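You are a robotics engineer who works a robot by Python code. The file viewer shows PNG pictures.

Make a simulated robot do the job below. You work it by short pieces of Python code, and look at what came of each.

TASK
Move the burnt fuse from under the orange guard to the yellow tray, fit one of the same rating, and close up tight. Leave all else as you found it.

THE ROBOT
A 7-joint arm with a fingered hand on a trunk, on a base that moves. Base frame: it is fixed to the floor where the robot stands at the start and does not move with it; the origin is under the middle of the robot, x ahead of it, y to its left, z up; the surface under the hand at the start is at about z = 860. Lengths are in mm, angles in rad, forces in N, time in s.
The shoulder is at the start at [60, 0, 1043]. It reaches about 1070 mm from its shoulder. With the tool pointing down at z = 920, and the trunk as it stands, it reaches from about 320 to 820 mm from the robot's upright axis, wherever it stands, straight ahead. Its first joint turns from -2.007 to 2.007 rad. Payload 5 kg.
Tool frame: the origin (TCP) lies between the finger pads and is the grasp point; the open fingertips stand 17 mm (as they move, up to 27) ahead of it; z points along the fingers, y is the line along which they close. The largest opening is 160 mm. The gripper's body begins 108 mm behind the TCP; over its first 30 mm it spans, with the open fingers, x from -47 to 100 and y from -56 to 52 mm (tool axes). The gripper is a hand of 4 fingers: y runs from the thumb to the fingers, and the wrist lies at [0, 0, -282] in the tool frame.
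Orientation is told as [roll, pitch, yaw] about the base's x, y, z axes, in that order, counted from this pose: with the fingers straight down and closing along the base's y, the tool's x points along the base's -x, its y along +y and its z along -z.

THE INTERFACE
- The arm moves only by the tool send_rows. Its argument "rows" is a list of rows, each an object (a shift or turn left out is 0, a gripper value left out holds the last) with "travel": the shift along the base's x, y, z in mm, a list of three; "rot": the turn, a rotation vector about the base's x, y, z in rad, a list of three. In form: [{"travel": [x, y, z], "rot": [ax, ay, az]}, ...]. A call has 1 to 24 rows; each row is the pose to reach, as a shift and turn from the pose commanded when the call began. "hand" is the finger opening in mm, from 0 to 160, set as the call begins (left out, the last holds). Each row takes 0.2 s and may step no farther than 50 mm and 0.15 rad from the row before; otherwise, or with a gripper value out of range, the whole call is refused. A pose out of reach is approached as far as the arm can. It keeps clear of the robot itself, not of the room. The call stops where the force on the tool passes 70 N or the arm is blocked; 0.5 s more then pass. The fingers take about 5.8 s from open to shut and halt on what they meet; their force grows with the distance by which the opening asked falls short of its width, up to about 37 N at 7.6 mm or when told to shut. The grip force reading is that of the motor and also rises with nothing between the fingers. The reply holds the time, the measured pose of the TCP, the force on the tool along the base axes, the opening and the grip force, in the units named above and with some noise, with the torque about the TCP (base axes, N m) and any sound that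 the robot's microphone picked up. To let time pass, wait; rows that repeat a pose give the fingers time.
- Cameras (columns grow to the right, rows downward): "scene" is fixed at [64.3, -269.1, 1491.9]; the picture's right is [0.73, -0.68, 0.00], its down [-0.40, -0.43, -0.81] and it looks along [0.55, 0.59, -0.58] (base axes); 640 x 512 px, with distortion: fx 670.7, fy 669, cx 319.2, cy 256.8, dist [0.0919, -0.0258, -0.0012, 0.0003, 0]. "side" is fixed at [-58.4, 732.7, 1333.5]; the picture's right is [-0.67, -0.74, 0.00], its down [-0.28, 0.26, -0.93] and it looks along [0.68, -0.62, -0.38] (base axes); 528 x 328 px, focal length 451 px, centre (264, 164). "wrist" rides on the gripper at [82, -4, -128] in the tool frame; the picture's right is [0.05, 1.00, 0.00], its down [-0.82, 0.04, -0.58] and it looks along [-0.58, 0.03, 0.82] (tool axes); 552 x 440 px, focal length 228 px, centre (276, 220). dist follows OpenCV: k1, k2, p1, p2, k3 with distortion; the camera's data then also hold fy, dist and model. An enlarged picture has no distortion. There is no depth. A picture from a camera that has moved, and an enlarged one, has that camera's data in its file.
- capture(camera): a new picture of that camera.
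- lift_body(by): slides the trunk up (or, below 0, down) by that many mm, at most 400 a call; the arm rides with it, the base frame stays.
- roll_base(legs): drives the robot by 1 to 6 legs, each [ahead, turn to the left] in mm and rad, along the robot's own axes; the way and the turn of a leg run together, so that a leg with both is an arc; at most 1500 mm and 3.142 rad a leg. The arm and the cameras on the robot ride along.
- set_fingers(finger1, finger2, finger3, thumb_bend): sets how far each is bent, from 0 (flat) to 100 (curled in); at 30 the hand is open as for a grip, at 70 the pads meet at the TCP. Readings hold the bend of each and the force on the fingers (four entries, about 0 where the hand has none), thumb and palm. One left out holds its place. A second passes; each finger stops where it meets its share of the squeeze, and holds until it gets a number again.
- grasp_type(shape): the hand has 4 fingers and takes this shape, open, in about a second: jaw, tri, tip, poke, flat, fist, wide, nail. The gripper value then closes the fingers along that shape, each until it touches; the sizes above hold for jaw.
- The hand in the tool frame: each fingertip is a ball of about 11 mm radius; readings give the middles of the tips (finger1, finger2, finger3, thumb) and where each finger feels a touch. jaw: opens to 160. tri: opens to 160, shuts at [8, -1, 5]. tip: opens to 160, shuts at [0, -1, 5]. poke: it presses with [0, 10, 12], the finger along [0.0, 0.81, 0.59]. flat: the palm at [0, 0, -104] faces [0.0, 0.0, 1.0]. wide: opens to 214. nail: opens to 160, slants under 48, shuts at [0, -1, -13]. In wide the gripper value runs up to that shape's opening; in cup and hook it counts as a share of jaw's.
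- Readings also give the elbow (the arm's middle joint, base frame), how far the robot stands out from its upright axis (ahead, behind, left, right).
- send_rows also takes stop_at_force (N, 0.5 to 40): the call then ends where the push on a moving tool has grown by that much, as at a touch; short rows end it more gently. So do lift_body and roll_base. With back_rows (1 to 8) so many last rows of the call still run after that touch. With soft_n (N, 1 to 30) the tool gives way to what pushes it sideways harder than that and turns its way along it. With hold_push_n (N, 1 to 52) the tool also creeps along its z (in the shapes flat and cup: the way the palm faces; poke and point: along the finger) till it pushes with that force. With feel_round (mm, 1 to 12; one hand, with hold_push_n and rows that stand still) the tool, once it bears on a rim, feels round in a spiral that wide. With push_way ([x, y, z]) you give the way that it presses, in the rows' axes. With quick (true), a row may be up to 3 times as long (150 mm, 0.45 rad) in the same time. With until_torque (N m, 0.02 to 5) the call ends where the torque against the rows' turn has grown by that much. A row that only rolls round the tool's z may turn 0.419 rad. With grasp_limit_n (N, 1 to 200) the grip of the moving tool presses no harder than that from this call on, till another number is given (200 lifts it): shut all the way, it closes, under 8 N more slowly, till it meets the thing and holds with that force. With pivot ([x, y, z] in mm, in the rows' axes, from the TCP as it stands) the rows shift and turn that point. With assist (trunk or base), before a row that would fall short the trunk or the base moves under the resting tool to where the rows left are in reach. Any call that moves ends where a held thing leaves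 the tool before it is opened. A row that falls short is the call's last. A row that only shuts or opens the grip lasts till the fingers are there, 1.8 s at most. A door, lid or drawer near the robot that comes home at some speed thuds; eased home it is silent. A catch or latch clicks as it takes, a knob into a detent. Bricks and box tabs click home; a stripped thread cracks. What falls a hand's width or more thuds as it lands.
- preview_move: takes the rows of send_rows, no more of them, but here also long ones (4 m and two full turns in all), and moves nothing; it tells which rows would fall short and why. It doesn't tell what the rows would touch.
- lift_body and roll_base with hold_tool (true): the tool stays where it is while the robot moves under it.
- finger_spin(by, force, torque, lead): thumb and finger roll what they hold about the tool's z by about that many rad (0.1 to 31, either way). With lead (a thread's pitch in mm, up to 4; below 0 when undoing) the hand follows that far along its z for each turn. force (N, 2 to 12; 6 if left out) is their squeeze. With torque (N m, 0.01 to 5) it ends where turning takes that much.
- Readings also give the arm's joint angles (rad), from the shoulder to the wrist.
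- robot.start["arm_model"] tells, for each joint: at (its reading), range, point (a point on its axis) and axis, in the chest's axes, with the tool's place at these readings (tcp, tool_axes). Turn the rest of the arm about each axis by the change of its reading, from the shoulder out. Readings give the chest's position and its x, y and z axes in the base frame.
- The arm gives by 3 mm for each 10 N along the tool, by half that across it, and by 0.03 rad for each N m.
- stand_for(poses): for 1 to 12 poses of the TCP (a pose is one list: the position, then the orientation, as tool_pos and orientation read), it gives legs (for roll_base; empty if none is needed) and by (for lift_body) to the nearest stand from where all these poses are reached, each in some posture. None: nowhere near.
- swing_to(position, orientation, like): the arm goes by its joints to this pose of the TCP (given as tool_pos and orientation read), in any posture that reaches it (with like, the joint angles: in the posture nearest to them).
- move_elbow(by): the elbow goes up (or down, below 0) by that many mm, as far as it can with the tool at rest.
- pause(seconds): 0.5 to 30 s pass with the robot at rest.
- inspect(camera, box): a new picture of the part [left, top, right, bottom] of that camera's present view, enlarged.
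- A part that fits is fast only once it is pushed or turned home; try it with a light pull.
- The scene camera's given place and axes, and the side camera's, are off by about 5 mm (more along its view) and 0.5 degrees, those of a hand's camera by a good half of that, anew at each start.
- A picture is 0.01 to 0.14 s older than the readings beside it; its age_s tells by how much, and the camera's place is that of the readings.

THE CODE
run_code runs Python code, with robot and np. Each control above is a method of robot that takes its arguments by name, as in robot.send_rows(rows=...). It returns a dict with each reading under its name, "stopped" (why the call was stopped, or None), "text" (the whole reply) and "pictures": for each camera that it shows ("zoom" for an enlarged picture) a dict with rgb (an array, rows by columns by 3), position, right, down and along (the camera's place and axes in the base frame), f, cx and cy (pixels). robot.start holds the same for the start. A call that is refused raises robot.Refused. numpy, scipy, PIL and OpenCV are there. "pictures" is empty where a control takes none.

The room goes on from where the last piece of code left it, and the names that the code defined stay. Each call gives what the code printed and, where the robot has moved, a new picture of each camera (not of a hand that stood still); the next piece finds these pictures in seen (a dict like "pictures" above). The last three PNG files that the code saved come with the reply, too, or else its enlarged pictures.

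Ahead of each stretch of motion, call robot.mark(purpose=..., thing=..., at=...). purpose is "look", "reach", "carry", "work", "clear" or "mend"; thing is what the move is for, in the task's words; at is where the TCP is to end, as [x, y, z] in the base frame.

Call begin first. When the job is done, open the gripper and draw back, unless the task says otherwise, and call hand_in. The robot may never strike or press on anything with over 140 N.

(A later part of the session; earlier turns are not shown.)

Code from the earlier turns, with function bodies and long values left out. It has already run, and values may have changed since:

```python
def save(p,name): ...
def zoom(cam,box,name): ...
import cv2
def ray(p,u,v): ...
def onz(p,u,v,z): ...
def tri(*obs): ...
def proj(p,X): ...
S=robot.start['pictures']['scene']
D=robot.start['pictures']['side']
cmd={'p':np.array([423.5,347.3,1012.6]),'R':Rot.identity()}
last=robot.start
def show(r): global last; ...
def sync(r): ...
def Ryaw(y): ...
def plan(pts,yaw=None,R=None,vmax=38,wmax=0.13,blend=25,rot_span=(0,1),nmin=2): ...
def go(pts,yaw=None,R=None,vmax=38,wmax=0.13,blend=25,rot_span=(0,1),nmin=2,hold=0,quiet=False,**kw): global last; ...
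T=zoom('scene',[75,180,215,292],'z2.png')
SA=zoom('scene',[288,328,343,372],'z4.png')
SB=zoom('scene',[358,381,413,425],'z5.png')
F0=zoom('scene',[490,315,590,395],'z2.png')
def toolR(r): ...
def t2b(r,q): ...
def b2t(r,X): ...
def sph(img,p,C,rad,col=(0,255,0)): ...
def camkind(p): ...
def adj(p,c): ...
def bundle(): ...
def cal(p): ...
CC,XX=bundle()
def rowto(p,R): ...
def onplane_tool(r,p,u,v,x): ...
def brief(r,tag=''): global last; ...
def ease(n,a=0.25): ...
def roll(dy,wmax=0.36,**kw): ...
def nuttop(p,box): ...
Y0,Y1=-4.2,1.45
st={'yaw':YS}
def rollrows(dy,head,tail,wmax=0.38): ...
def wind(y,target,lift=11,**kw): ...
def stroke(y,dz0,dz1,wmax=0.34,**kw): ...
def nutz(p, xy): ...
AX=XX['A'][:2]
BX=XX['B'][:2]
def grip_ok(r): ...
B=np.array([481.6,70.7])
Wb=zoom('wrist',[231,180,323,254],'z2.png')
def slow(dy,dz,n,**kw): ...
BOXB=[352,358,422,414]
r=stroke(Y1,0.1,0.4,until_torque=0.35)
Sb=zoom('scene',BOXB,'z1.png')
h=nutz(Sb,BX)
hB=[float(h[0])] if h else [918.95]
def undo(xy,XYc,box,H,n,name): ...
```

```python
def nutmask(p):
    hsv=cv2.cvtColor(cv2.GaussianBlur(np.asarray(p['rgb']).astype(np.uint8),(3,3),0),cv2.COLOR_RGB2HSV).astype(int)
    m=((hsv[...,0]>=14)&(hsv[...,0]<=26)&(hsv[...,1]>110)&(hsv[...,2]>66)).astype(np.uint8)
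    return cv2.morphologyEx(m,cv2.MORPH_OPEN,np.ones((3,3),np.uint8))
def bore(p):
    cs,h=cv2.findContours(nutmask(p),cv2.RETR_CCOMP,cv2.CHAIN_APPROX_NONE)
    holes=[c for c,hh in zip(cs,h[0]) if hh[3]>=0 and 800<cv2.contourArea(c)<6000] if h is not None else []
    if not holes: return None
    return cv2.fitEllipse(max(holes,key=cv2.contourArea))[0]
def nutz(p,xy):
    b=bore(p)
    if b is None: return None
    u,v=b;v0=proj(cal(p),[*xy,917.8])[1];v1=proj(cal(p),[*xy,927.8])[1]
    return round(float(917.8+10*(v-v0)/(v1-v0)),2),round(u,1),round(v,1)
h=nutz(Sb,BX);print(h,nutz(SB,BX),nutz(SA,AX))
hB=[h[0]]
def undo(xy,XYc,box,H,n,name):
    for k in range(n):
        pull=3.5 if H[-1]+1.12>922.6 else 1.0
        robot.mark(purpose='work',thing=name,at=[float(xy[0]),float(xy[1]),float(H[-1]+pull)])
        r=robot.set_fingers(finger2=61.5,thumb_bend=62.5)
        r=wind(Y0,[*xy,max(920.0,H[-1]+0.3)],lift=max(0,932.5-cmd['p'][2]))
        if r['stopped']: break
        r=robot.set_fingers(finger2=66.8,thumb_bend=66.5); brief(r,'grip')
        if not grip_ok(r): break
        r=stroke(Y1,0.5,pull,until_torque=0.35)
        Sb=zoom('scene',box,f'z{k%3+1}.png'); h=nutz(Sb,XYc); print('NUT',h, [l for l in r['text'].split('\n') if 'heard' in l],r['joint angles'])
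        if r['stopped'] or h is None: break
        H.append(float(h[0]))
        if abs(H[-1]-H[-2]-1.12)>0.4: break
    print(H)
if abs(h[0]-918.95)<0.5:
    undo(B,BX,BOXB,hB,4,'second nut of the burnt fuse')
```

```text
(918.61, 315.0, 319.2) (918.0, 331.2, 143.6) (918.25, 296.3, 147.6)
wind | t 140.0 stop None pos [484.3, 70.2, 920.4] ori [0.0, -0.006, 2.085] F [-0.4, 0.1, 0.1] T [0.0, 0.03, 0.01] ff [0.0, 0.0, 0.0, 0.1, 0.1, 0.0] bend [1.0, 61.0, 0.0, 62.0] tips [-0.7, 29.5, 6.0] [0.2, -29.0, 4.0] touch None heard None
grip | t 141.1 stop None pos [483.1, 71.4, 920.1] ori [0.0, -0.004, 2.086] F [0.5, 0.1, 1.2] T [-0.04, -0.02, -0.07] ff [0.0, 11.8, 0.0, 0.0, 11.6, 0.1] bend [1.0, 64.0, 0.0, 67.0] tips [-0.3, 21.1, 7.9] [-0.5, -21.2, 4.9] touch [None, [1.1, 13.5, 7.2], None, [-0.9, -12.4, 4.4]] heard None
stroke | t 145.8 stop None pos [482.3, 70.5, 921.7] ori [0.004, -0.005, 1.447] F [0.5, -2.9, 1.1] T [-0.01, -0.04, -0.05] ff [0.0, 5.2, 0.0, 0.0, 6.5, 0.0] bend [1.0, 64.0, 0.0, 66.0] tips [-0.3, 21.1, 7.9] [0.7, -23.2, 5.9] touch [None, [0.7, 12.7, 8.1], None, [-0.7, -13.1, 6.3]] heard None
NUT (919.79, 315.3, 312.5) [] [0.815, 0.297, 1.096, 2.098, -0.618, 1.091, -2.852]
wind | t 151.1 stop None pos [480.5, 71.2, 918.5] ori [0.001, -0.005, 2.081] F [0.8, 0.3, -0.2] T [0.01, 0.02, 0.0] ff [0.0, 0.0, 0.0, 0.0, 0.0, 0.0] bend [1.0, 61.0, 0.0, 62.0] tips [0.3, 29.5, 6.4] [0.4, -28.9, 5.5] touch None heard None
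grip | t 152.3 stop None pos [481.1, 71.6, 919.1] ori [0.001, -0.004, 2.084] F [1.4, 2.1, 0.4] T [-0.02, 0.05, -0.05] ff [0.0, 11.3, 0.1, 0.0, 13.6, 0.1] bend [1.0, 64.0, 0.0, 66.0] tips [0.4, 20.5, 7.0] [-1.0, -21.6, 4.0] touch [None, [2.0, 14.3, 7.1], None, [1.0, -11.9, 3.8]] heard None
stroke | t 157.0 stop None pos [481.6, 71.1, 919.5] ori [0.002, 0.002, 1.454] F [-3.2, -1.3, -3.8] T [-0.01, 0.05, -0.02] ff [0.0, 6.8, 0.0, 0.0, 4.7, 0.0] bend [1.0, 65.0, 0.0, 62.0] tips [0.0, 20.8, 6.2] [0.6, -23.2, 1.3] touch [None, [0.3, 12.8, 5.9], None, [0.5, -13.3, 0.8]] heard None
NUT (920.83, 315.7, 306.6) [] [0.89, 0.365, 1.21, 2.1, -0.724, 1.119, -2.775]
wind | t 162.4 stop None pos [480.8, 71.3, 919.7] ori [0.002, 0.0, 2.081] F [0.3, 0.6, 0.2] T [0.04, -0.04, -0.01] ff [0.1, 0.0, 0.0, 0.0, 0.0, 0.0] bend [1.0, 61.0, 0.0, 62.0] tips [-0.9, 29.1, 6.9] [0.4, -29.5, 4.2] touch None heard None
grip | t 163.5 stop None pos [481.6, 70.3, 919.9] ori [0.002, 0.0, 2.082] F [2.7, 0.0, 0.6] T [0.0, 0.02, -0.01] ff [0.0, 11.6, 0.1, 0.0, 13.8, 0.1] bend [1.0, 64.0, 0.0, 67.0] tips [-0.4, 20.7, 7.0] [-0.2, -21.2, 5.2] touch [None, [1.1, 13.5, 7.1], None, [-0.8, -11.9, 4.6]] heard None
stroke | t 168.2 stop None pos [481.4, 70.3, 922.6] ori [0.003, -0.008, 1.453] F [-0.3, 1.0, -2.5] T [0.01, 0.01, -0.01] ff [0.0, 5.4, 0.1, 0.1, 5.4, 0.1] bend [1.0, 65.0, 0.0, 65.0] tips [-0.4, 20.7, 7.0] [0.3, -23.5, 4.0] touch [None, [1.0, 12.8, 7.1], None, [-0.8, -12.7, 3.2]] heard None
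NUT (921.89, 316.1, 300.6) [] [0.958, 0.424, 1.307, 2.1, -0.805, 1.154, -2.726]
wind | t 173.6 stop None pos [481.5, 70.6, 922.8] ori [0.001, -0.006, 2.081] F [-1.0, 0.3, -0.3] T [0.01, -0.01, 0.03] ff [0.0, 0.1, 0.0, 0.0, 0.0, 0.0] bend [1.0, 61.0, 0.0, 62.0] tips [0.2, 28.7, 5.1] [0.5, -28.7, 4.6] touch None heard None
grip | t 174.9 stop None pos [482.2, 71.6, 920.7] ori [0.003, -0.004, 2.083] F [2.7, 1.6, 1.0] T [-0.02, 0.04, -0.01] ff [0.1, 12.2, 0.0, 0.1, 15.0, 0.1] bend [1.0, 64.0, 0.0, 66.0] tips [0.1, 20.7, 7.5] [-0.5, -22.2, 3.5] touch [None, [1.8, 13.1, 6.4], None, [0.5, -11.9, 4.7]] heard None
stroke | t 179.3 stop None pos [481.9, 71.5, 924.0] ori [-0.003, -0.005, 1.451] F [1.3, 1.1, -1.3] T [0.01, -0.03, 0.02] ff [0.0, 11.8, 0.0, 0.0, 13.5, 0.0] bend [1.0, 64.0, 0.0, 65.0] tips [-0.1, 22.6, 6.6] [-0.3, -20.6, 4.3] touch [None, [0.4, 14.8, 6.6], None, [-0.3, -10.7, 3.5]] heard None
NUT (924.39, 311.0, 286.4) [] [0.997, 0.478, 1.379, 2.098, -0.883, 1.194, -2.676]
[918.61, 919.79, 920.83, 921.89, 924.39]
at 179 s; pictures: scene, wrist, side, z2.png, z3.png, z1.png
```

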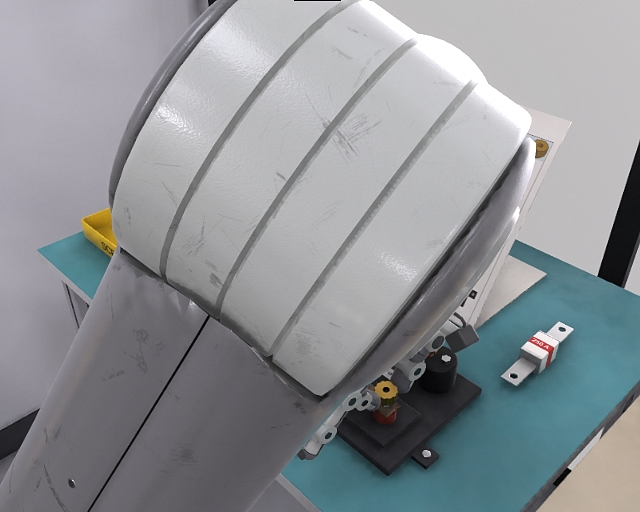

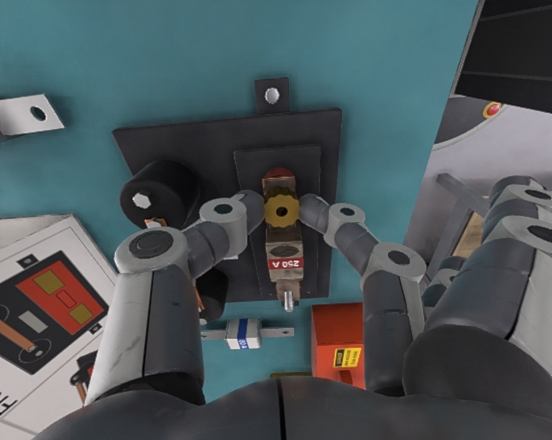

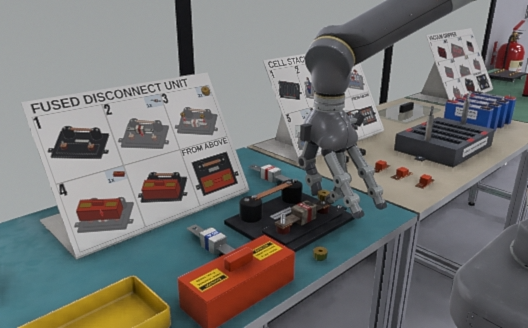

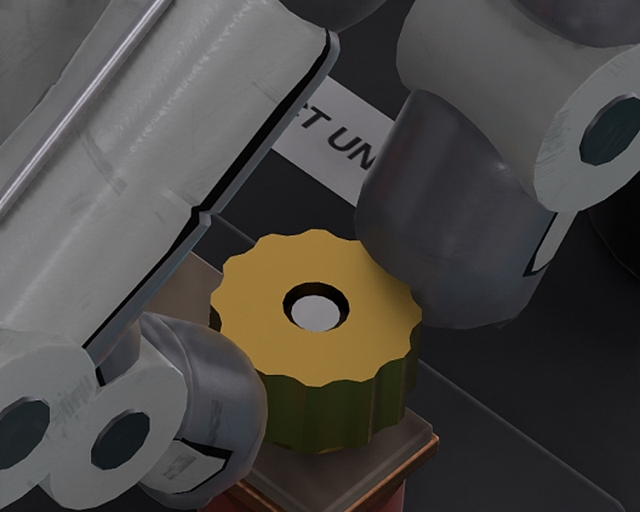

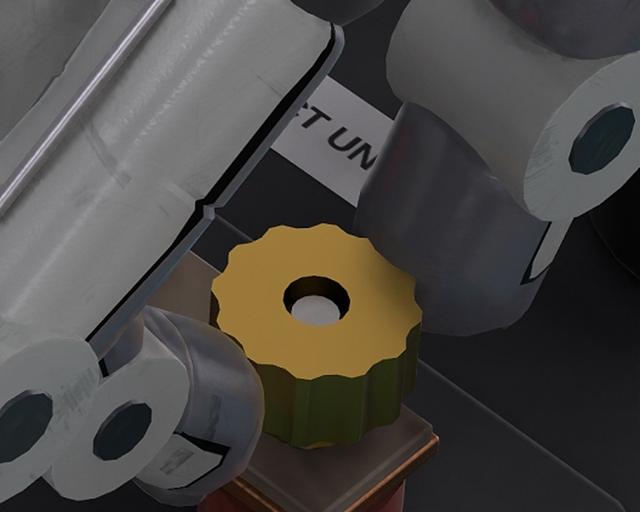

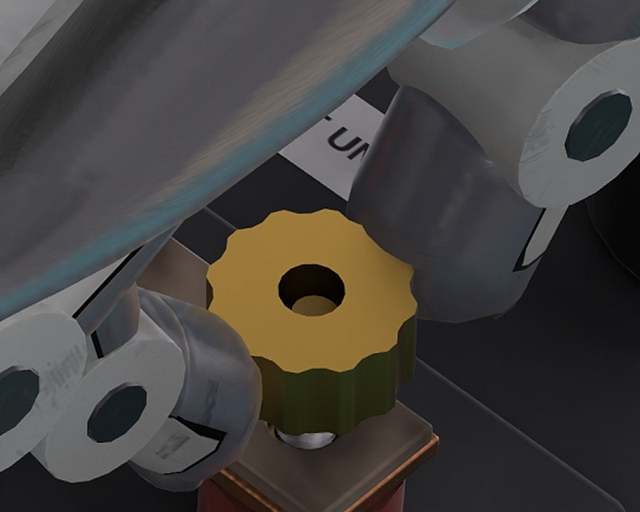

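```python
RfreeB=last; WfreeB=zoom('wrist',[231,180,323,254],'z1.png')
print(last['elbow'])
robot.mark(purpose='carry',thing='second nut of the burnt fuse',at=[386,95,881])
r=go([[*B,945]],vmax=6,stop_at_force=6,quiet=True); brief(r)
if not r['stopped'] and grip_ok(r):
    r=go([[*B,952],[386,95,952],[386,95,887]],yaw=0.55,vmax=24,blend=22,quiet=True); st['yaw']=0.55; brief(r)
    print(r['joint angles'])
    if not r['stopped']:
        r=go([[386,95,879.6]],vmax=2,stop_at_force=1.5,quiet=True); brief(r,'down')
Sb=zoom('scene',[260,410,350,482],'z3.png')
```

```text
[189.7, -135.3, 1380.0]
5 rows None [482.2, 69.8, 944.4] [-0.003, -0.005, 1.449] [-0.4, 0.6, -0.5] 136.4
 | t 180.7 stop None pos [482.2, 69.8, 944.4] ori [-0.003, -0.005, 1.449] F [-0.4, 0.6, -0.5] T [-0.01, -0.01, 0.02] ff [0.1, 12.4, 0.0, 0.0, 12.7, 0.0] bend [1.0, 64.0, 0.0, 65.0] tips [-0.7, 22.1, 7.5] [0.1, -21.1, 2.4] touch [None, [1.2, 14.5, 7.0], None, [0.0, -11.2, 4.0]] heard None
10 rows None [386.9, 95.7, 886.3] [0.005, -0.004, 0.548] [0.2, 0.1, -0.3] 136.4
 | t 183.1 stop None pos [386.9, 95.7, 886.3] ori [0.005, -0.004, 0.548] F [0.2, 0.1, -0.3] T [-0.03, 0.0, 0.01] ff [0.0, 12.5, 0.0, 0.1, 12.5, 0.1] bend [1.0, 64.0, 0.0, 65.0] tips [-0.7, 22.1, 7.5] [0.1, -21.1, 2.4] touch [None, [0.6, 15.3, 7.5], None, [0.2, -11.4, 3.6]] heard None
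[1.115, 0.061, 1.415, 2.386, -0.309, 0.869, -1.986]
5 rows None [386.1, 94.5, 879.1] [0.003, -0.006, 0.548] [-0.1, -0.6, 0.1] 136.4
down | t 184.6 stop None pos [386.1, 94.5, 879.1] ori [0.003, -0.006, 0.548] F [-0.1, -0.6, 0.1] T [0.03, 0.03, 0.02] ff [0.1, 12.7, 0.0, 0.0, 12.7, 0.1] bend [1.0, 64.0, 0.0, 65.0] tips [-0.7, 22.1, 7.5] [0.1, -21.1, 2.4] touch [None, [1.3, 15.6, 6.8], None, [0.0, -10.7, 4.0]] heard None
at 185 s; pictures: scene, wrist, side, z1.png, z3.png
```

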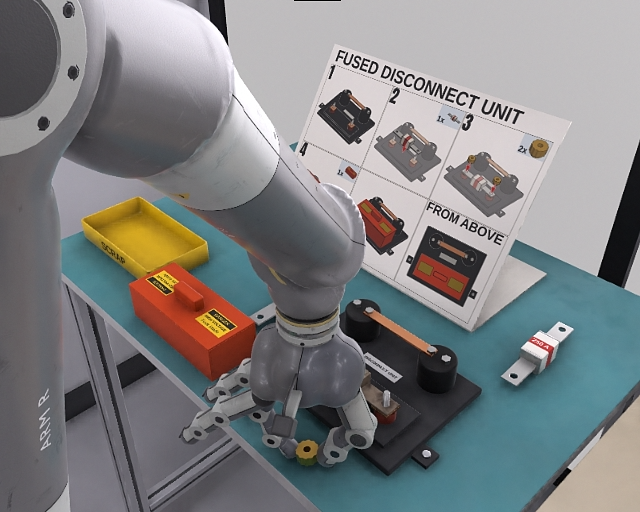

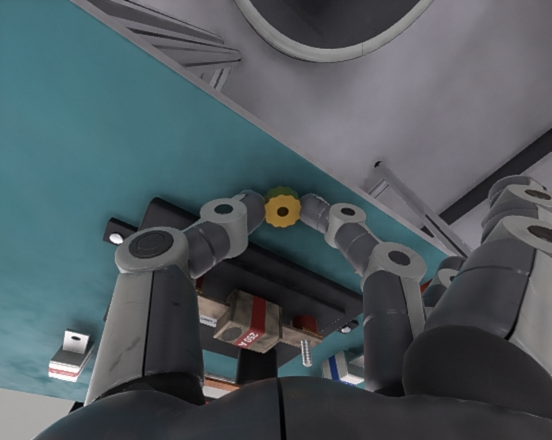

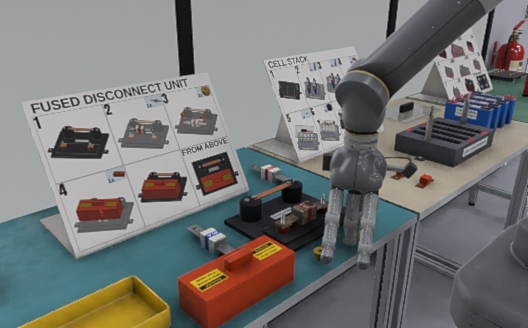

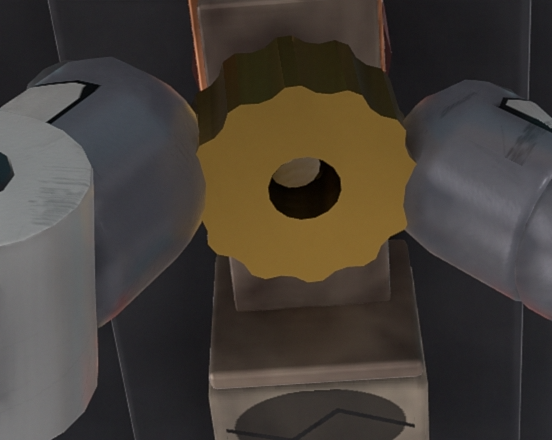

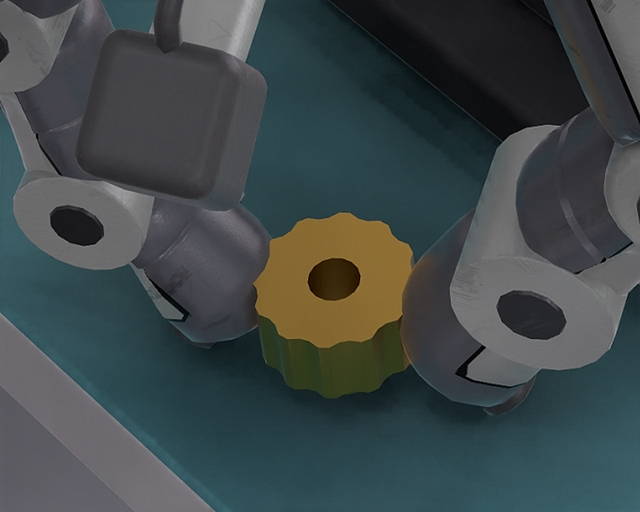

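```python
robot.mark(purpose='clear',thing='second nut of the burnt fuse',at=[386,95,880])
r=robot.set_fingers(finger2=59,thumb_bend=59.5); brief(r,'open')
Wb=zoom('wrist',[231,180,323,254],'z1.png');Sb=zoom('scene',[275,425,345,481],'z2.png')
print(bore(Wb),bore(Sb))
FC=np.array([480.8,130.6]);YF=-np.pi/2+0.0155
robot.mark(purpose='reach',thing='burnt fuse',at=[*FC,909])
r=go([[386,95,950],[*FC,950],[*FC,938]],yaw=YF,vmax=26,wmax=0.148,blend=20,rot_span=(0.24,0.98),quiet=True) if False else None
# rise first, then turn while crossing
rows=[];p0=cmd['p'].copy();y0=st['yaw'];n=16
for z in (886,905,928): rows.append(rowto([386,95,z],Ryaw(y0)))
w=np.ones(n);w[0]=w[-1]=0.5;c=np.cumsum(w)/w.sum();e=ease(n,0.4)
zz=np.interp(np.arange(n),[0,1,2,11,15],[942,948,950,950,936])
for i in range(n): rows.append(rowto([*(p0[:2]+(FC-p0[:2])*e[i]),zz[i]],Ryaw(y0+(YF-y0)*c[i])))
for z in (927,918,911,909): rows.append(rowto([*FC,z],Ryaw(YF)))
r=robot.send_rows(rows=rows);cmd['p']=np.array([*FC,909.]);cmd['R']=Ryaw(YF);st['yaw']=YF;brief(r,'at fuse');print(r['joint angles'])
Wf=zoom('wrist',[200,90,360,310],'z3.png')
```

```text
open | t 185.6 stop None pos [386.4, 94.7, 879.2] ori [0.003, -0.006, 0.548] F [-0.3, 0.4, -0.6] T [-0.03, 0.0, 0.01] ff [0.0, 0.0, 0.0, 0.1, 0.0, 0.1] bend [1.0, 59.0, 0.0, 59.0] tips [0.2, 32.5, 7.6] [-0.5, -35.2, 4.4] touch None heard None
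(287.142333984375, 177.78244018554688) (312.1678161621094, 233.4713592529297)
at fuse | t 190.5 stop None pos [481.7, 131.5, 907.9] ori [-0.001, -0.003, -1.557] F [-0.1, 0.0, 0.2] T [-0.01, 0.02, -0.03] ff [0.1, 0.0, 0.0, 0.0, 0.1, 0.1] bend [1.0, 59.0, 0.0, 59.0] tips [0.2, 32.5, 7.6] [-0.5, -35.2, 4.4] touch None heard None
[0.538, 0.323, 0.955, 2.072, -0.625, 1.065, 0.305]
at 190 s; pictures: scene, wrist, side, z1.png, z2.png, z3.png
```

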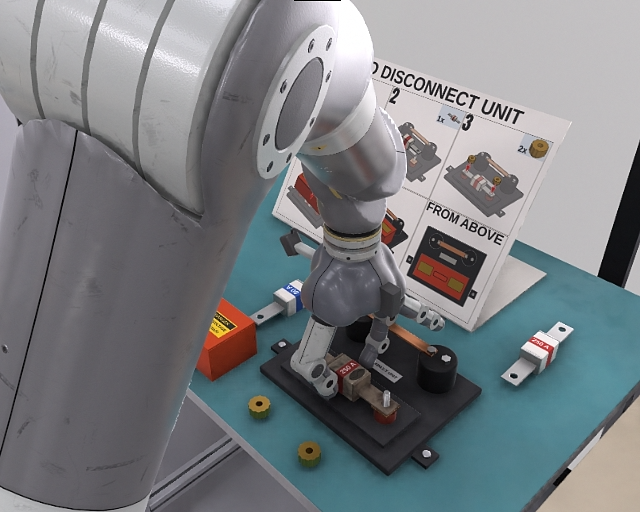

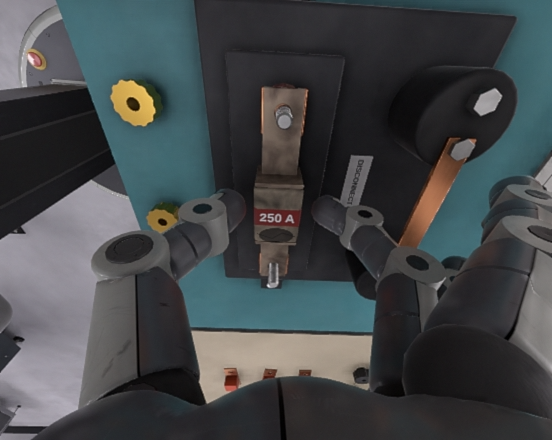

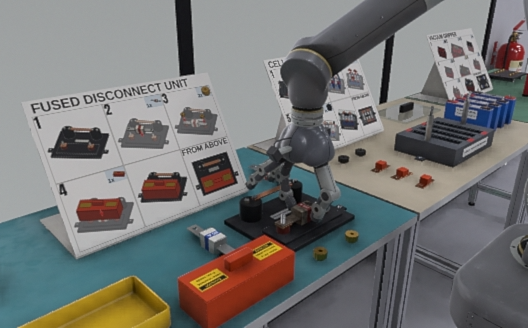

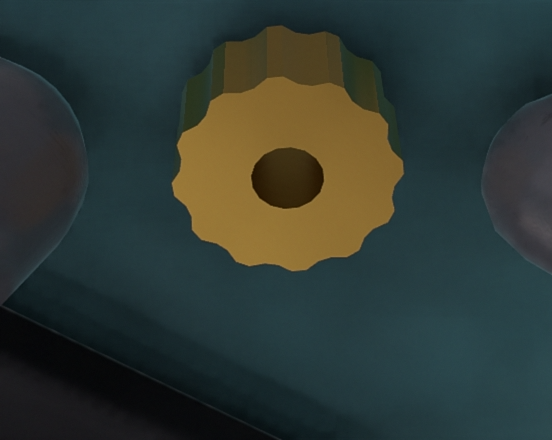

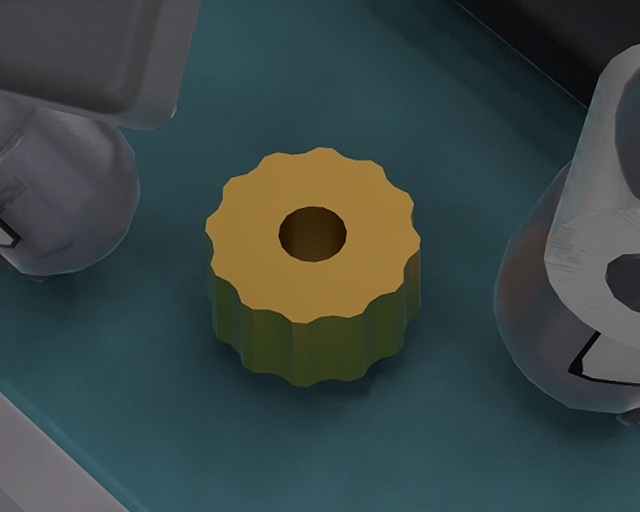

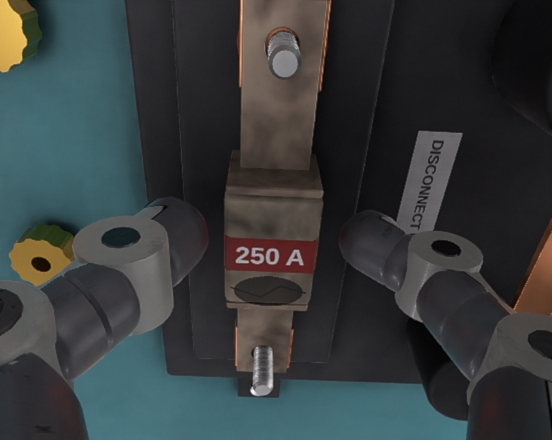

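```python
NBpos=tri((cal(Sb),*bore(Sb)),(cal(Wb),*bore(Wb)));print('nutB',NBpos)
pb=onz(cal(T),347,495,861);print('tray bottom corner',pb,[(z,proj(cal(T),[pb[0],pb[1],z]).round()) for z in (885,890,895)])
print([onz(cal(T),u,v,891) for u,v in [(335,419),(603,285),(287,73),(29,183)]])
r=robot.set_fingers(finger2=66.5,thumb_bend=66); brief(r,'grip')
Rfuse=last;Wf0=zoom('wrist',[200,90,360,310],'z1.png')
if grip_ok(r):
    robot.mark(purpose='carry',thing='burnt fuse',at=[*FC,936])
    r=go([[*FC,936]],vmax=6,stop_at_force=7,quiet=True); brief(r,'lift')
Wf1=zoom('wrist',[200,90,360,310],'z2.png');Sf1=zoom('scene',[285,310,430,426],'z3.png')
```

```text
nutB (array([385.7,  95.3, 879.4]), [0.1, 0.1])
tray bottom corner [423.025 486.926 861.   ] [(885, array([336., 437.])), (890, array([334., 424.])), (895, array([331., 412.]))]
[array([424.33 , 487.943, 891.   ]), array([532.134, 491.603, 891.   ]), array([527.638, 692.159, 891.   ]), array([419.022, 687.472, 891.   ])]
grip | t 191.7 stop None pos [478.6, 131.3, 909.5] ori [-0.003, -0.002, -1.557] F [-7.5, -0.8, 3.0] T [-0.04, 0.01, 0.0] ff [0.0, 14.1, 0.0, 0.1, 21.9, 0.1] bend [1.0, 62.0, 0.0, 67.0] tips [-0.3, 26.5, 8.0] [0.1, -20.3, 6.5] touch [None, [0.3, 18.5, 8.5], None, [1.0, -11.6, 6.3]] heard None
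6 rows None [480.8, 130.2, 935.8] [-0.002, -0.004, -1.557] [-0.4, 0.0, -1.0] 132.9
lift | t 193.3 stop None pos [480.8, 130.2, 935.8] ori [-0.002, -0.004, -1.557] F [-0.4, 0.0, -1.0] T [0.02, 0.01, 0.04] ff [0.1, 16.3, 0.1, 0.0, 16.1, 0.0] bend [1.0, 60.0, 0.0, 67.0] tips [0.3, 29.6, 9.0] [0.4, -17.4, 3.2] touch [None, [0.3, 22.7, 8.3], None, [-0.2, -8.5, 5.1]] heard None
at 193 s; pictures: scene, wrist, side, z1.png, z2.png, z3.png
```

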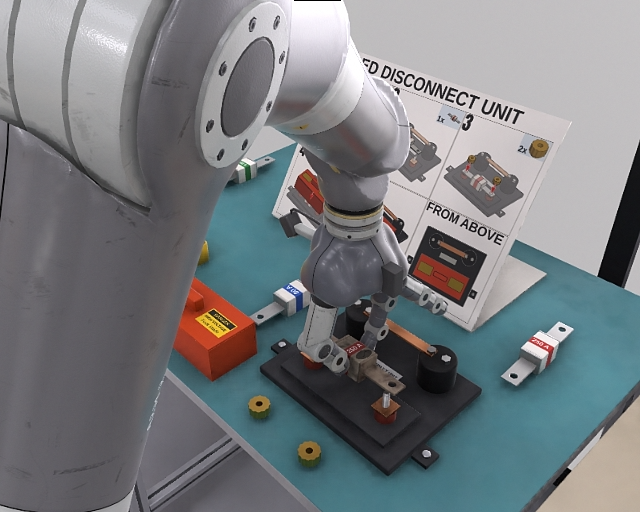

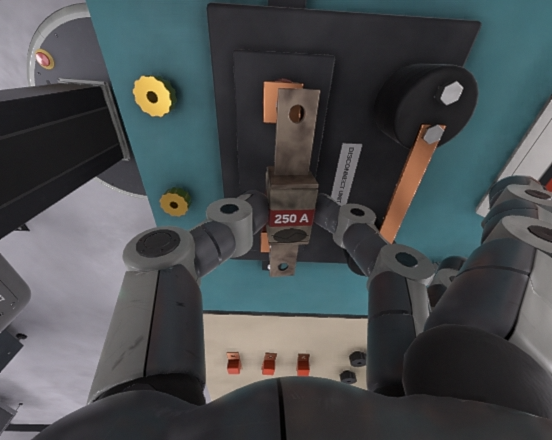

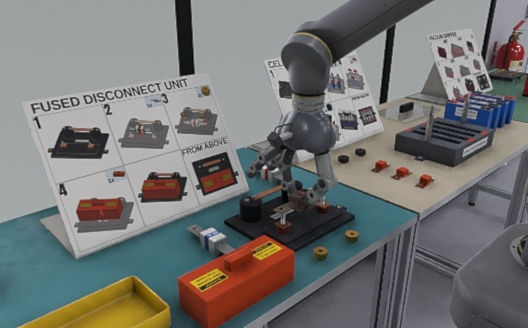

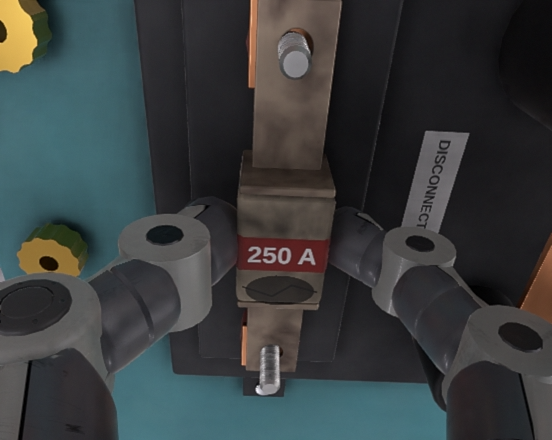

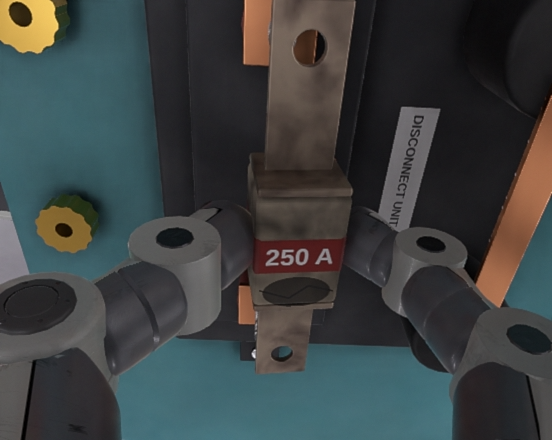

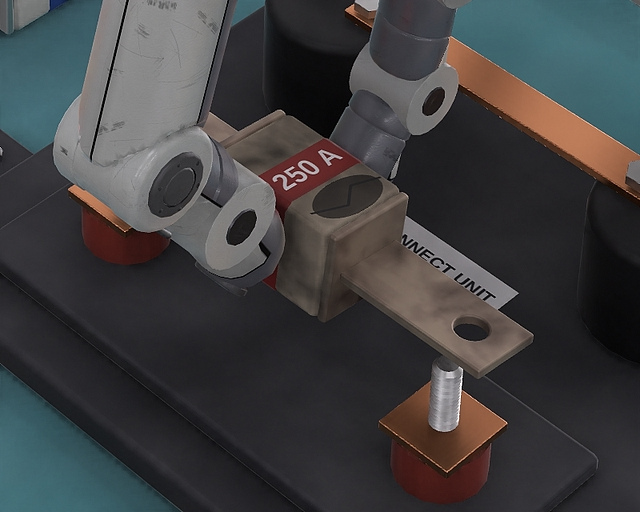

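```python
robot.mark(purpose='carry',thing='burnt fuse',at=[470,587,888])
r=go([[*FC,975],[470,587,975],[470,587,899]],yaw=-1.12,vmax=40,blend=35,rot_span=(0.1,0.85),quiet=True); st['yaw']=-1.12;brief(r,'over tray')
if not r['stopped']:
    r=go([[470,587,883]],vmax=3,stop_at_force=2.5,quiet=True); brief(r,'down');print(r['joint angles'])
Z=zoom('side',[0,200,200,328],'z1.png')
StA=zoom('scene',[288,328,343,372],'z2.png');StB=zoom('scene',[358,381,413,425],'z3.png')
```

```text
19 rows None [470.0, 587.2, 898.0] [0.001, -0.002, -1.122] [0.1, 0.3, -2.0] 132.2
over tray | t 197.3 stop None pos [470.0, 587.2, 898.0] ori [0.001, -0.002, -1.122] F [0.1, 0.3, -2.0] T [-0.02, 0.02, 0.0] ff [0.1, 16.3, 0.0, 0.0, 16.2, 0.0] bend [1.0, 60.0, 0.0, 67.0] tips [0.3, 29.6, 9.0] [0.4, -17.4, 3.2] touch [None, [0.5, 23.1, 8.3], None, [0.8, -7.4, 4.3]] heard None
8 rows stopped in row 6: the force on the tool changed by as much as was asked; the commanded pose now lies on the row's line, as far along as the tool got [468.8, 588.0, 891.8] [0.001, -0.002, -1.123] [0.4, -0.4, -1.4] 149.4
down | t 198.9 stop stopped in row 6: the force on the tool changed by as much as was asked; the commanded pose now lies on the row's line, as far along as the tool got pos [468.8, 588.0, 891.8] ori [0.001, -0.002, -1.123] F [0.4, -0.4, -1.4] T [0.03, -0.02, -0.03] ff [0.0, 7.2, 0.0, 0.0, 7.3, 0.1] bend [1.0, 68.0, 0.0, 61.0] tips [-0.6, 15.4, 5.2] [0.2, -34.5, 6.0] touch [None, [0.9, 6.7, 6.2], None, [0.0, -23.0, 4.5]] heard None
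[-0.618, 1.026, 0.796, 0.962, -1.171, 1.646, 0.314]
at 199 s; pictures: scene, wrist, side, z1.png, z2.png, z3.png
```

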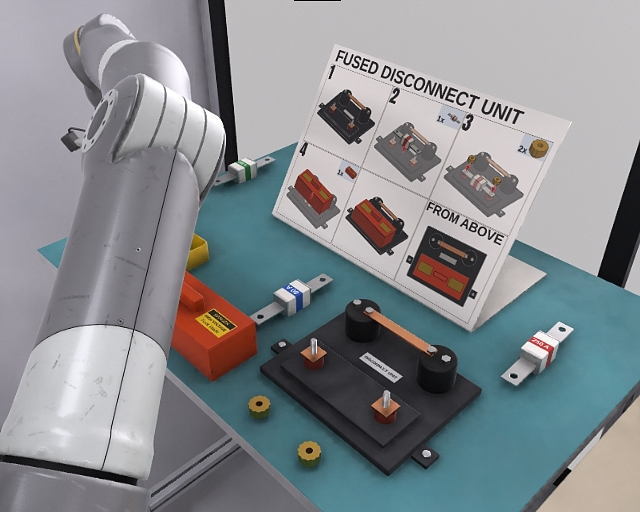

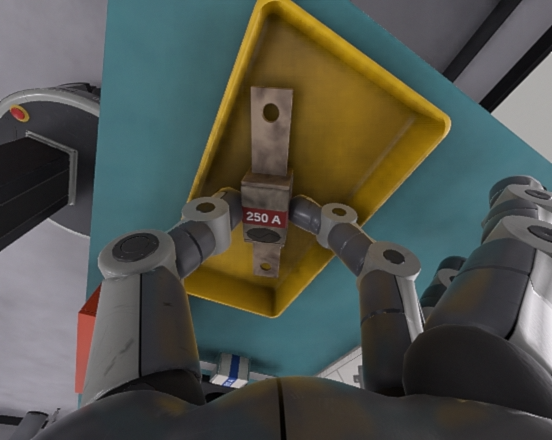

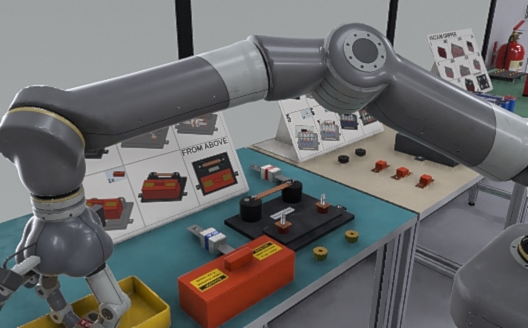

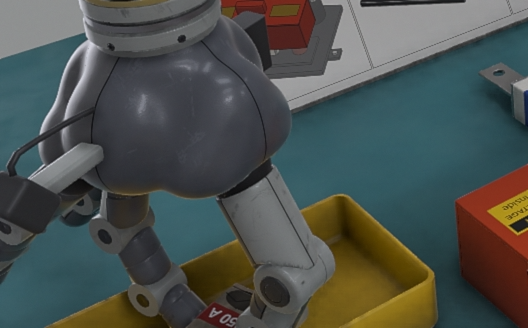

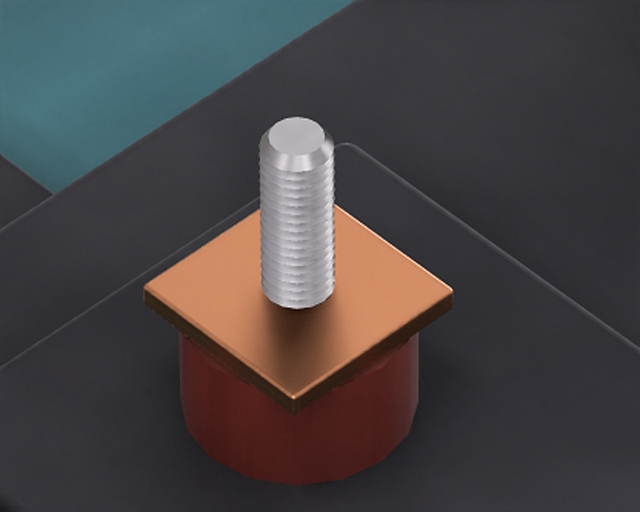

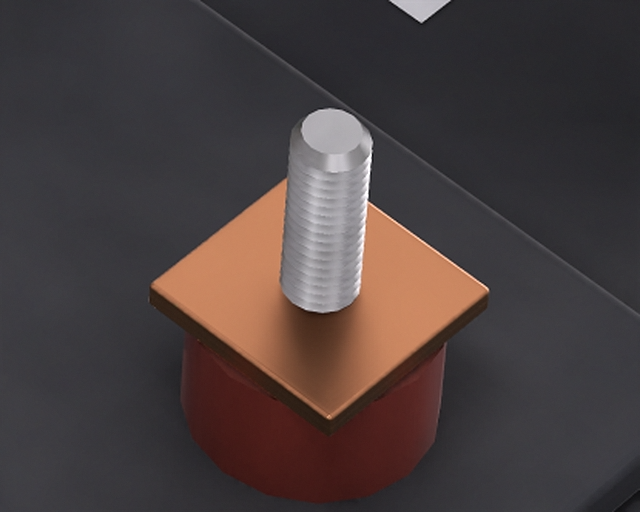

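```python
robot.mark(purpose='carry',thing='burnt fuse',at=[479,592,889])
r=go([[479,592,889]],vmax=5,quiet=True); brief(r,'set')
robot.mark(purpose='clear',thing='burnt fuse',at=[479,592,960])
r=robot.set_fingers(finger2=62,thumb_bend=59.5); brief(r,'open');print([l for l in r['text'].split('\n') if 'heard' in l])
Wb=zoom('wrist',[150,40,460,330],'z1.png')
print(XX['n250'],XX['f250'])
print([onz(cal(F0),u,v,889.6) for u,v in [(203,211),(333,279),(447,165),(320,99)]],onz(cal(F0),156,388,877),onz(cal(F0),460,91,877))
print('card',onz(cal(S),472,331,861),onz(cal(S),547,273,861),tri((cal(S),572,122),(cal(D),229,64)))
```

```text
4 rows None [480.2, 591.7, 892.0] [0.001, 0.0, -1.122] [-0.6, -0.6, 1.9] 142.9
set | t 200.1 stop None pos [480.2, 591.7, 892.0] ori [0.001, 0.0, -1.122] F [-0.6, -0.6, 1.9] T [-0.01, -0.02, 0.01] ff [0.0, 13.3, 0.1, 0.0, 12.2, 0.0] bend [1.0, 65.0, 0.0, 64.0] tips [0.1, 20.7, 6.8] [0.0, -27.2, 6.3] touch [None, [-0.2, 13.2, 7.3], None, [-0.5, -16.0, 5.8]] heard None
open | t 201.4 stop None pos [480.6, 590.8, 888.0] ori [0.001, -0.002, -1.122] F [0.1, -0.5, 0.1] T [0.0, 0.0, -0.03] ff [0.1, 0.1, 0.0, 0.0, 0.0, 0.1] bend [1.0, 64.0, 0.0, 61.0] tips [0.1, 20.7, 6.8] [0.1, -34.1, 6.0] touch None heard None
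[]
[646.688   7.601 878.675] [766.238  13.201 878.787]
[array([684.757,  24.295, 889.6  ]), array([686.813,  -4.   , 889.6  ]), array([732.141,  -1.772, 889.6  ]), array([730.806,  26.706, 889.6  ])] [648.514   8.483 877.   ] [768.416  14.105 877.   ]
card [694.302 102.13  861.   ] [885.047 105.047 861.   ] (array([ 784.4,   74.5, 1150.8]), [0.3, 0.3])
at 201 s; pictures: scene, wrist, side, z1.png
```

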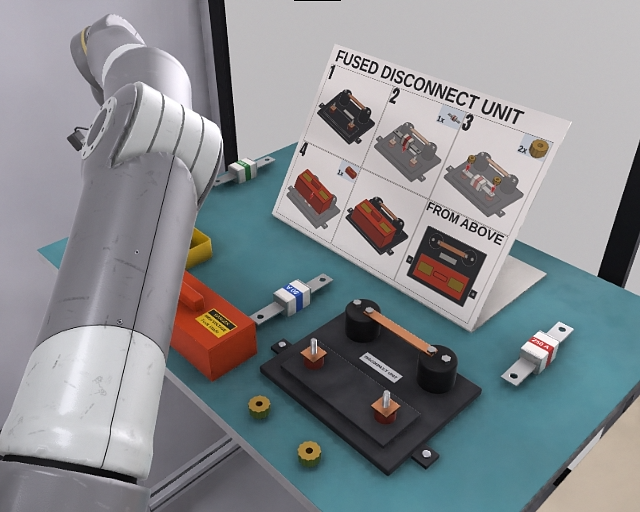

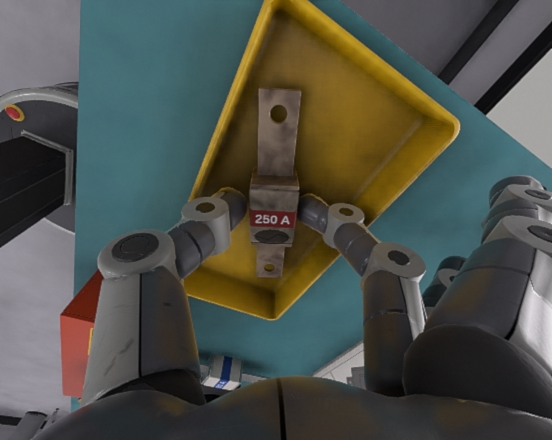

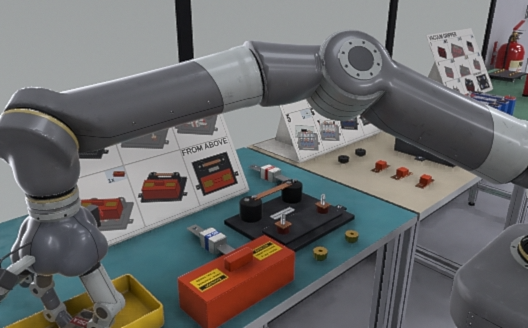

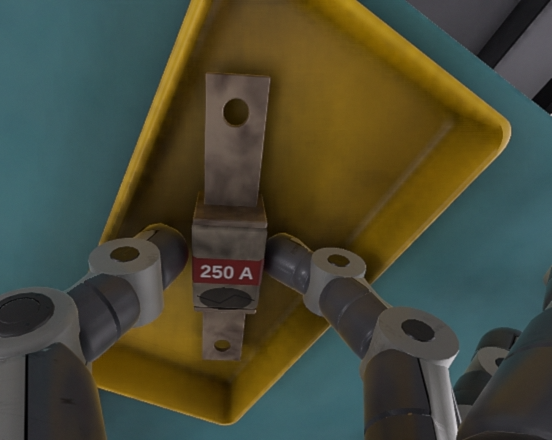

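```python
robot.mark(purpose='clear',thing='burnt fuse',at=[481,590,965])
r=go([[480.5,592.7,895],[481,593,925],[485,570,965]],vmax=22,blend=10,quiet=True); brief(r,'up')
NF=np.array([708.0,11.0]);YN=0.047-np.pi
robot.mark(purpose='reach',thing='250 A spare fuse',at=[*NF,884])
r=robot.grasp_type(shape='jaw')
rows,_,_=plan([[540,200,985],[610,5,975],[*NF,960],[*NF,922]],yaw=YN,vmax=48,wmax=0.148,blend=50,rot_span=(0,0.85))
pv=robot.preview_move(rows=rows)['text'];print(len(rows),pv)
if 'every row is in reach' in pv:
    r=go([[540,200,985],[610,5,975],[*NF,960],[*NF,922]],yaw=YN,vmax=48,wmax=0.148,blend=50,rot_span=(0,0.85),hand=50,quiet=True);st['yaw']=YN;brief(r,'over spare');print(r['joint angles'])
Wn=zoom('wrist',[170,70,390,300],'z1.png');Z=zoom('scene',[75,180,225,300],'z2.png')
```

```text
5 rows None [487.4, 567.5, 965.1] [0.001, 0.0, -1.123] [0.0, -0.1, -0.4] 149.7
up | t 202.9 stop None pos [487.4, 567.5, 965.1] ori [0.001, 0.0, -1.123] F [0.0, -0.1, -0.4] T [-0.02, -0.04, 0.02] ff [0.0, 0.0, 0.0, 0.0, 0.0, 0.0] bend [1.0, 62.0, 0.0, 61.0] tips [0.7, 26.4, 6.4] [0.1, -34.1, 6.0] touch None heard None
21 every row is in reach
fingertips at the last pose, as now bent (base frame): [[744.0, -82.0, 917.0], [713.0, -78.0, 914.0], [684.0, -83.0, 916.0], [705.0, 100.0, 917.0]]
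21 rows None [709.3, 10.3, 921.9] [0.002, 0.001, -3.098] [-0.3, 0.3, -0.7] 49.9
over spare | t 208.5 stop None pos [709.3, 10.3, 921.9] ori [0.002, 0.001, -3.098] F [-0.3, 0.3, -0.7] T [-0.01, -0.02, 0.03] ff [0.1, 0.1, 0.0, 0.0, 0.0, 0.0] bend [58.0, 58.0, 58.0, 57.0] tips [-0.3, 35.6, 7.4] [0.1, -36.7, 3.7] touch None heard None
[0.297, 0.726, 0.511, 1.299, -0.768, 1.429, 1.351]
at 208 s; pictures: scene, wrist, side, z1.png, z2.png
```

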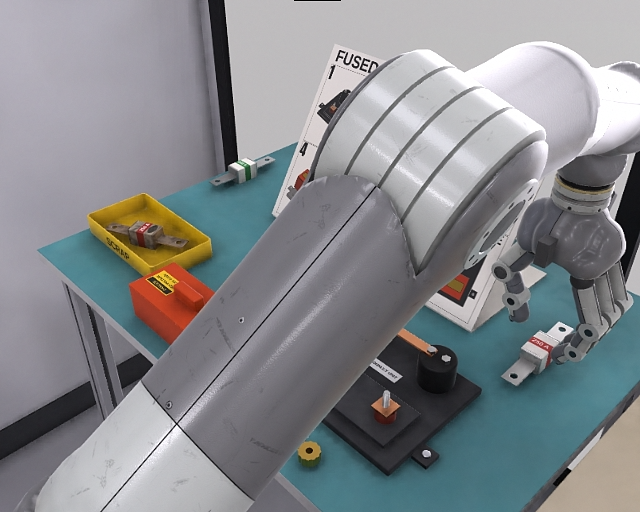

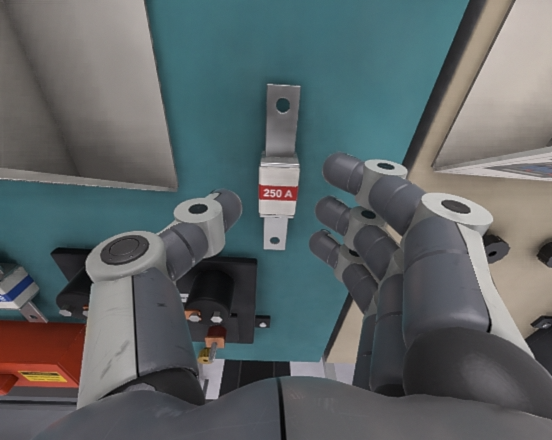

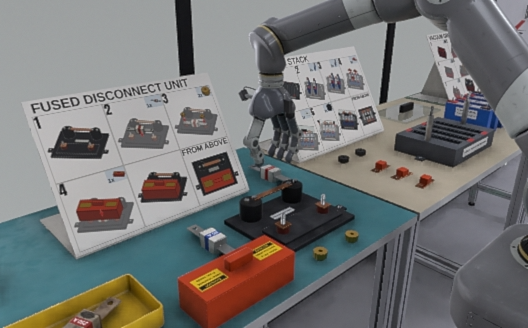

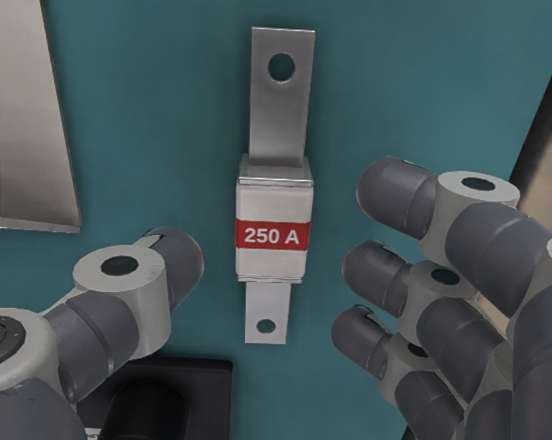

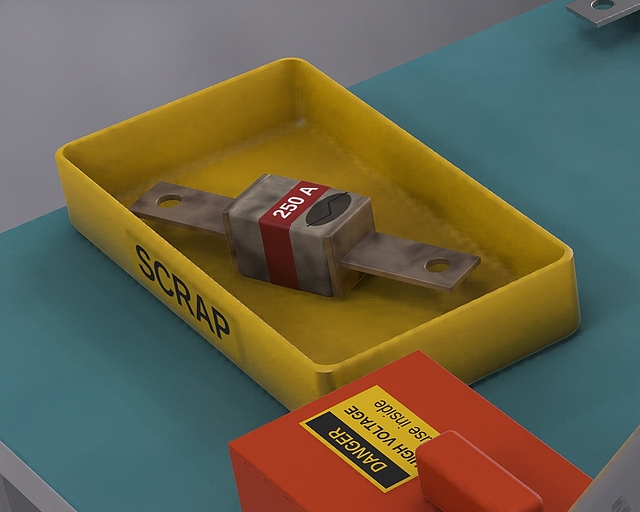

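```python
a=tri((cal(Wn),281.5,66.5),(cal(F0),460,91));b=tri((cal(Wn),266,326.3),(cal(F0),156,388));print(a,b,np.linalg.norm(a[0]-b[0]))
for z in (876,877,878,879):
    a=onz(cal(Wn),281.5,66.5,z);b=onz(cal(Wn),266,326.3,z);print(z,(a+b)/2,np.linalg.norm(a-b),np.arctan2(*(a-b)[[1,0]]),b2t(last,(a+b)/2))
```

```text
(array([768. ,  14.1, 877.3]), [0.2, 0.2]) (array([647.5,   8.4, 878. ]), [0.4, 0.4]) 120.6367688559338
876 [706.683  11.444 876.   ] 122.15526611473985 0.04585346775570289 [-2.611 -1.349 45.895]
877 [707.175  11.502 877.   ] 121.45465696518465 0.045853467755702905 [-2.115 -1.383 44.895]
878 [707.668  11.56  878.   ] 120.75404781562943 0.045853467755702884 [-1.62  -1.418 43.896]
879 [708.16   11.618 879.   ] 120.05343866607413 0.045853467755702926 [-1.124 -1.452 42.896]
at 208 s; pictures: none, as the robot has not moved
```

```python
robot.mark(purpose='reach',thing='250 A spare fuse',at=[707.5,11,884])
r=go([[707.0,11,884.5]],vmax=14,quiet=True);brief(r,'down')
if not r['stopped']:
    r=robot.send_rows(rows=[{'travel':[0,0,0]}],hand=0,grasp_limit_n=22); show(r)
Wn=zoom('wrist',[170,70,390,300],'z1.png');Z=zoom('scene',[480,290,610,394],'z2.png')
```

```text
4 rows None [708.5, 8.7, 883.7] [0.001, 0.001, -3.097] [-0.2, -0.6, 0.6] 49.9
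down | t 209.6 stop None pos [708.5, 8.7, 883.7] ori [0.001, 0.001, -3.097] F [-0.2, -0.6, 0.6] T [0.01, 0.0, 0.01] ff [0.0, 0.0, 0.1, 0.1, 0.0, 0.0] bend [58.0, 58.0, 58.0, 57.0] tips [-0.3, 35.6, 7.4] [0.1, -36.7, 3.7] touch None heard None
stopped: None
t: 211.7
tool_pos: [708.5, 8.8, 883.9]
orientation: [0.002, 0.003, -3.097]
contact_force: [-1.8, 0.2, 0.1]
mean force: [0.13, -0.16, 0.21]
ft_torque: [0.01, 0.0, 0.0]
width: 24.4
grip_force: 17.2
shape: jaw
bend: [66.0, 64.0, 65.0, 63.0]
finger forces: [3.8, 5.2, 5.2, 0.1, 14.3, 0.1]
fingertips: [[29.4, 18.5, 5.6], [0.2, 22.1, 6.5], [-29.9, 19.8, 5.7], [0.0, -25.5, 3.9]]
touch: [[25.8, 11.5, 6.2], [0.0, 14.4, 6.5], [-25.2, 13.9, 6.1], [-0.2, -15.6, 3.8]]
joint angles: [0.295, 0.759, 0.499, 1.344, -0.75, 1.335, 1.398]
elbow: [343.9, -66.2, 1299.2]
joints allow a turn about the tool's z of: [3.316, -4.538]
trunk travel left (down, up): [-652.0, 338.0]
robot x, y, heading: [0.2, 1.3, 0.001]
stands out: [815.0, 302.0, 345.0, 345.0]
chest position: [-0.5, 0.4, 1042.5]
chest axes: [[1.0, 0.0001, -0.0001], [-0.0001, 1.0, 0.0], [0.0001, 0.0, 1.0]]
at 212 s; pictures: scene, wrist, side, z1.png, z2.png
```

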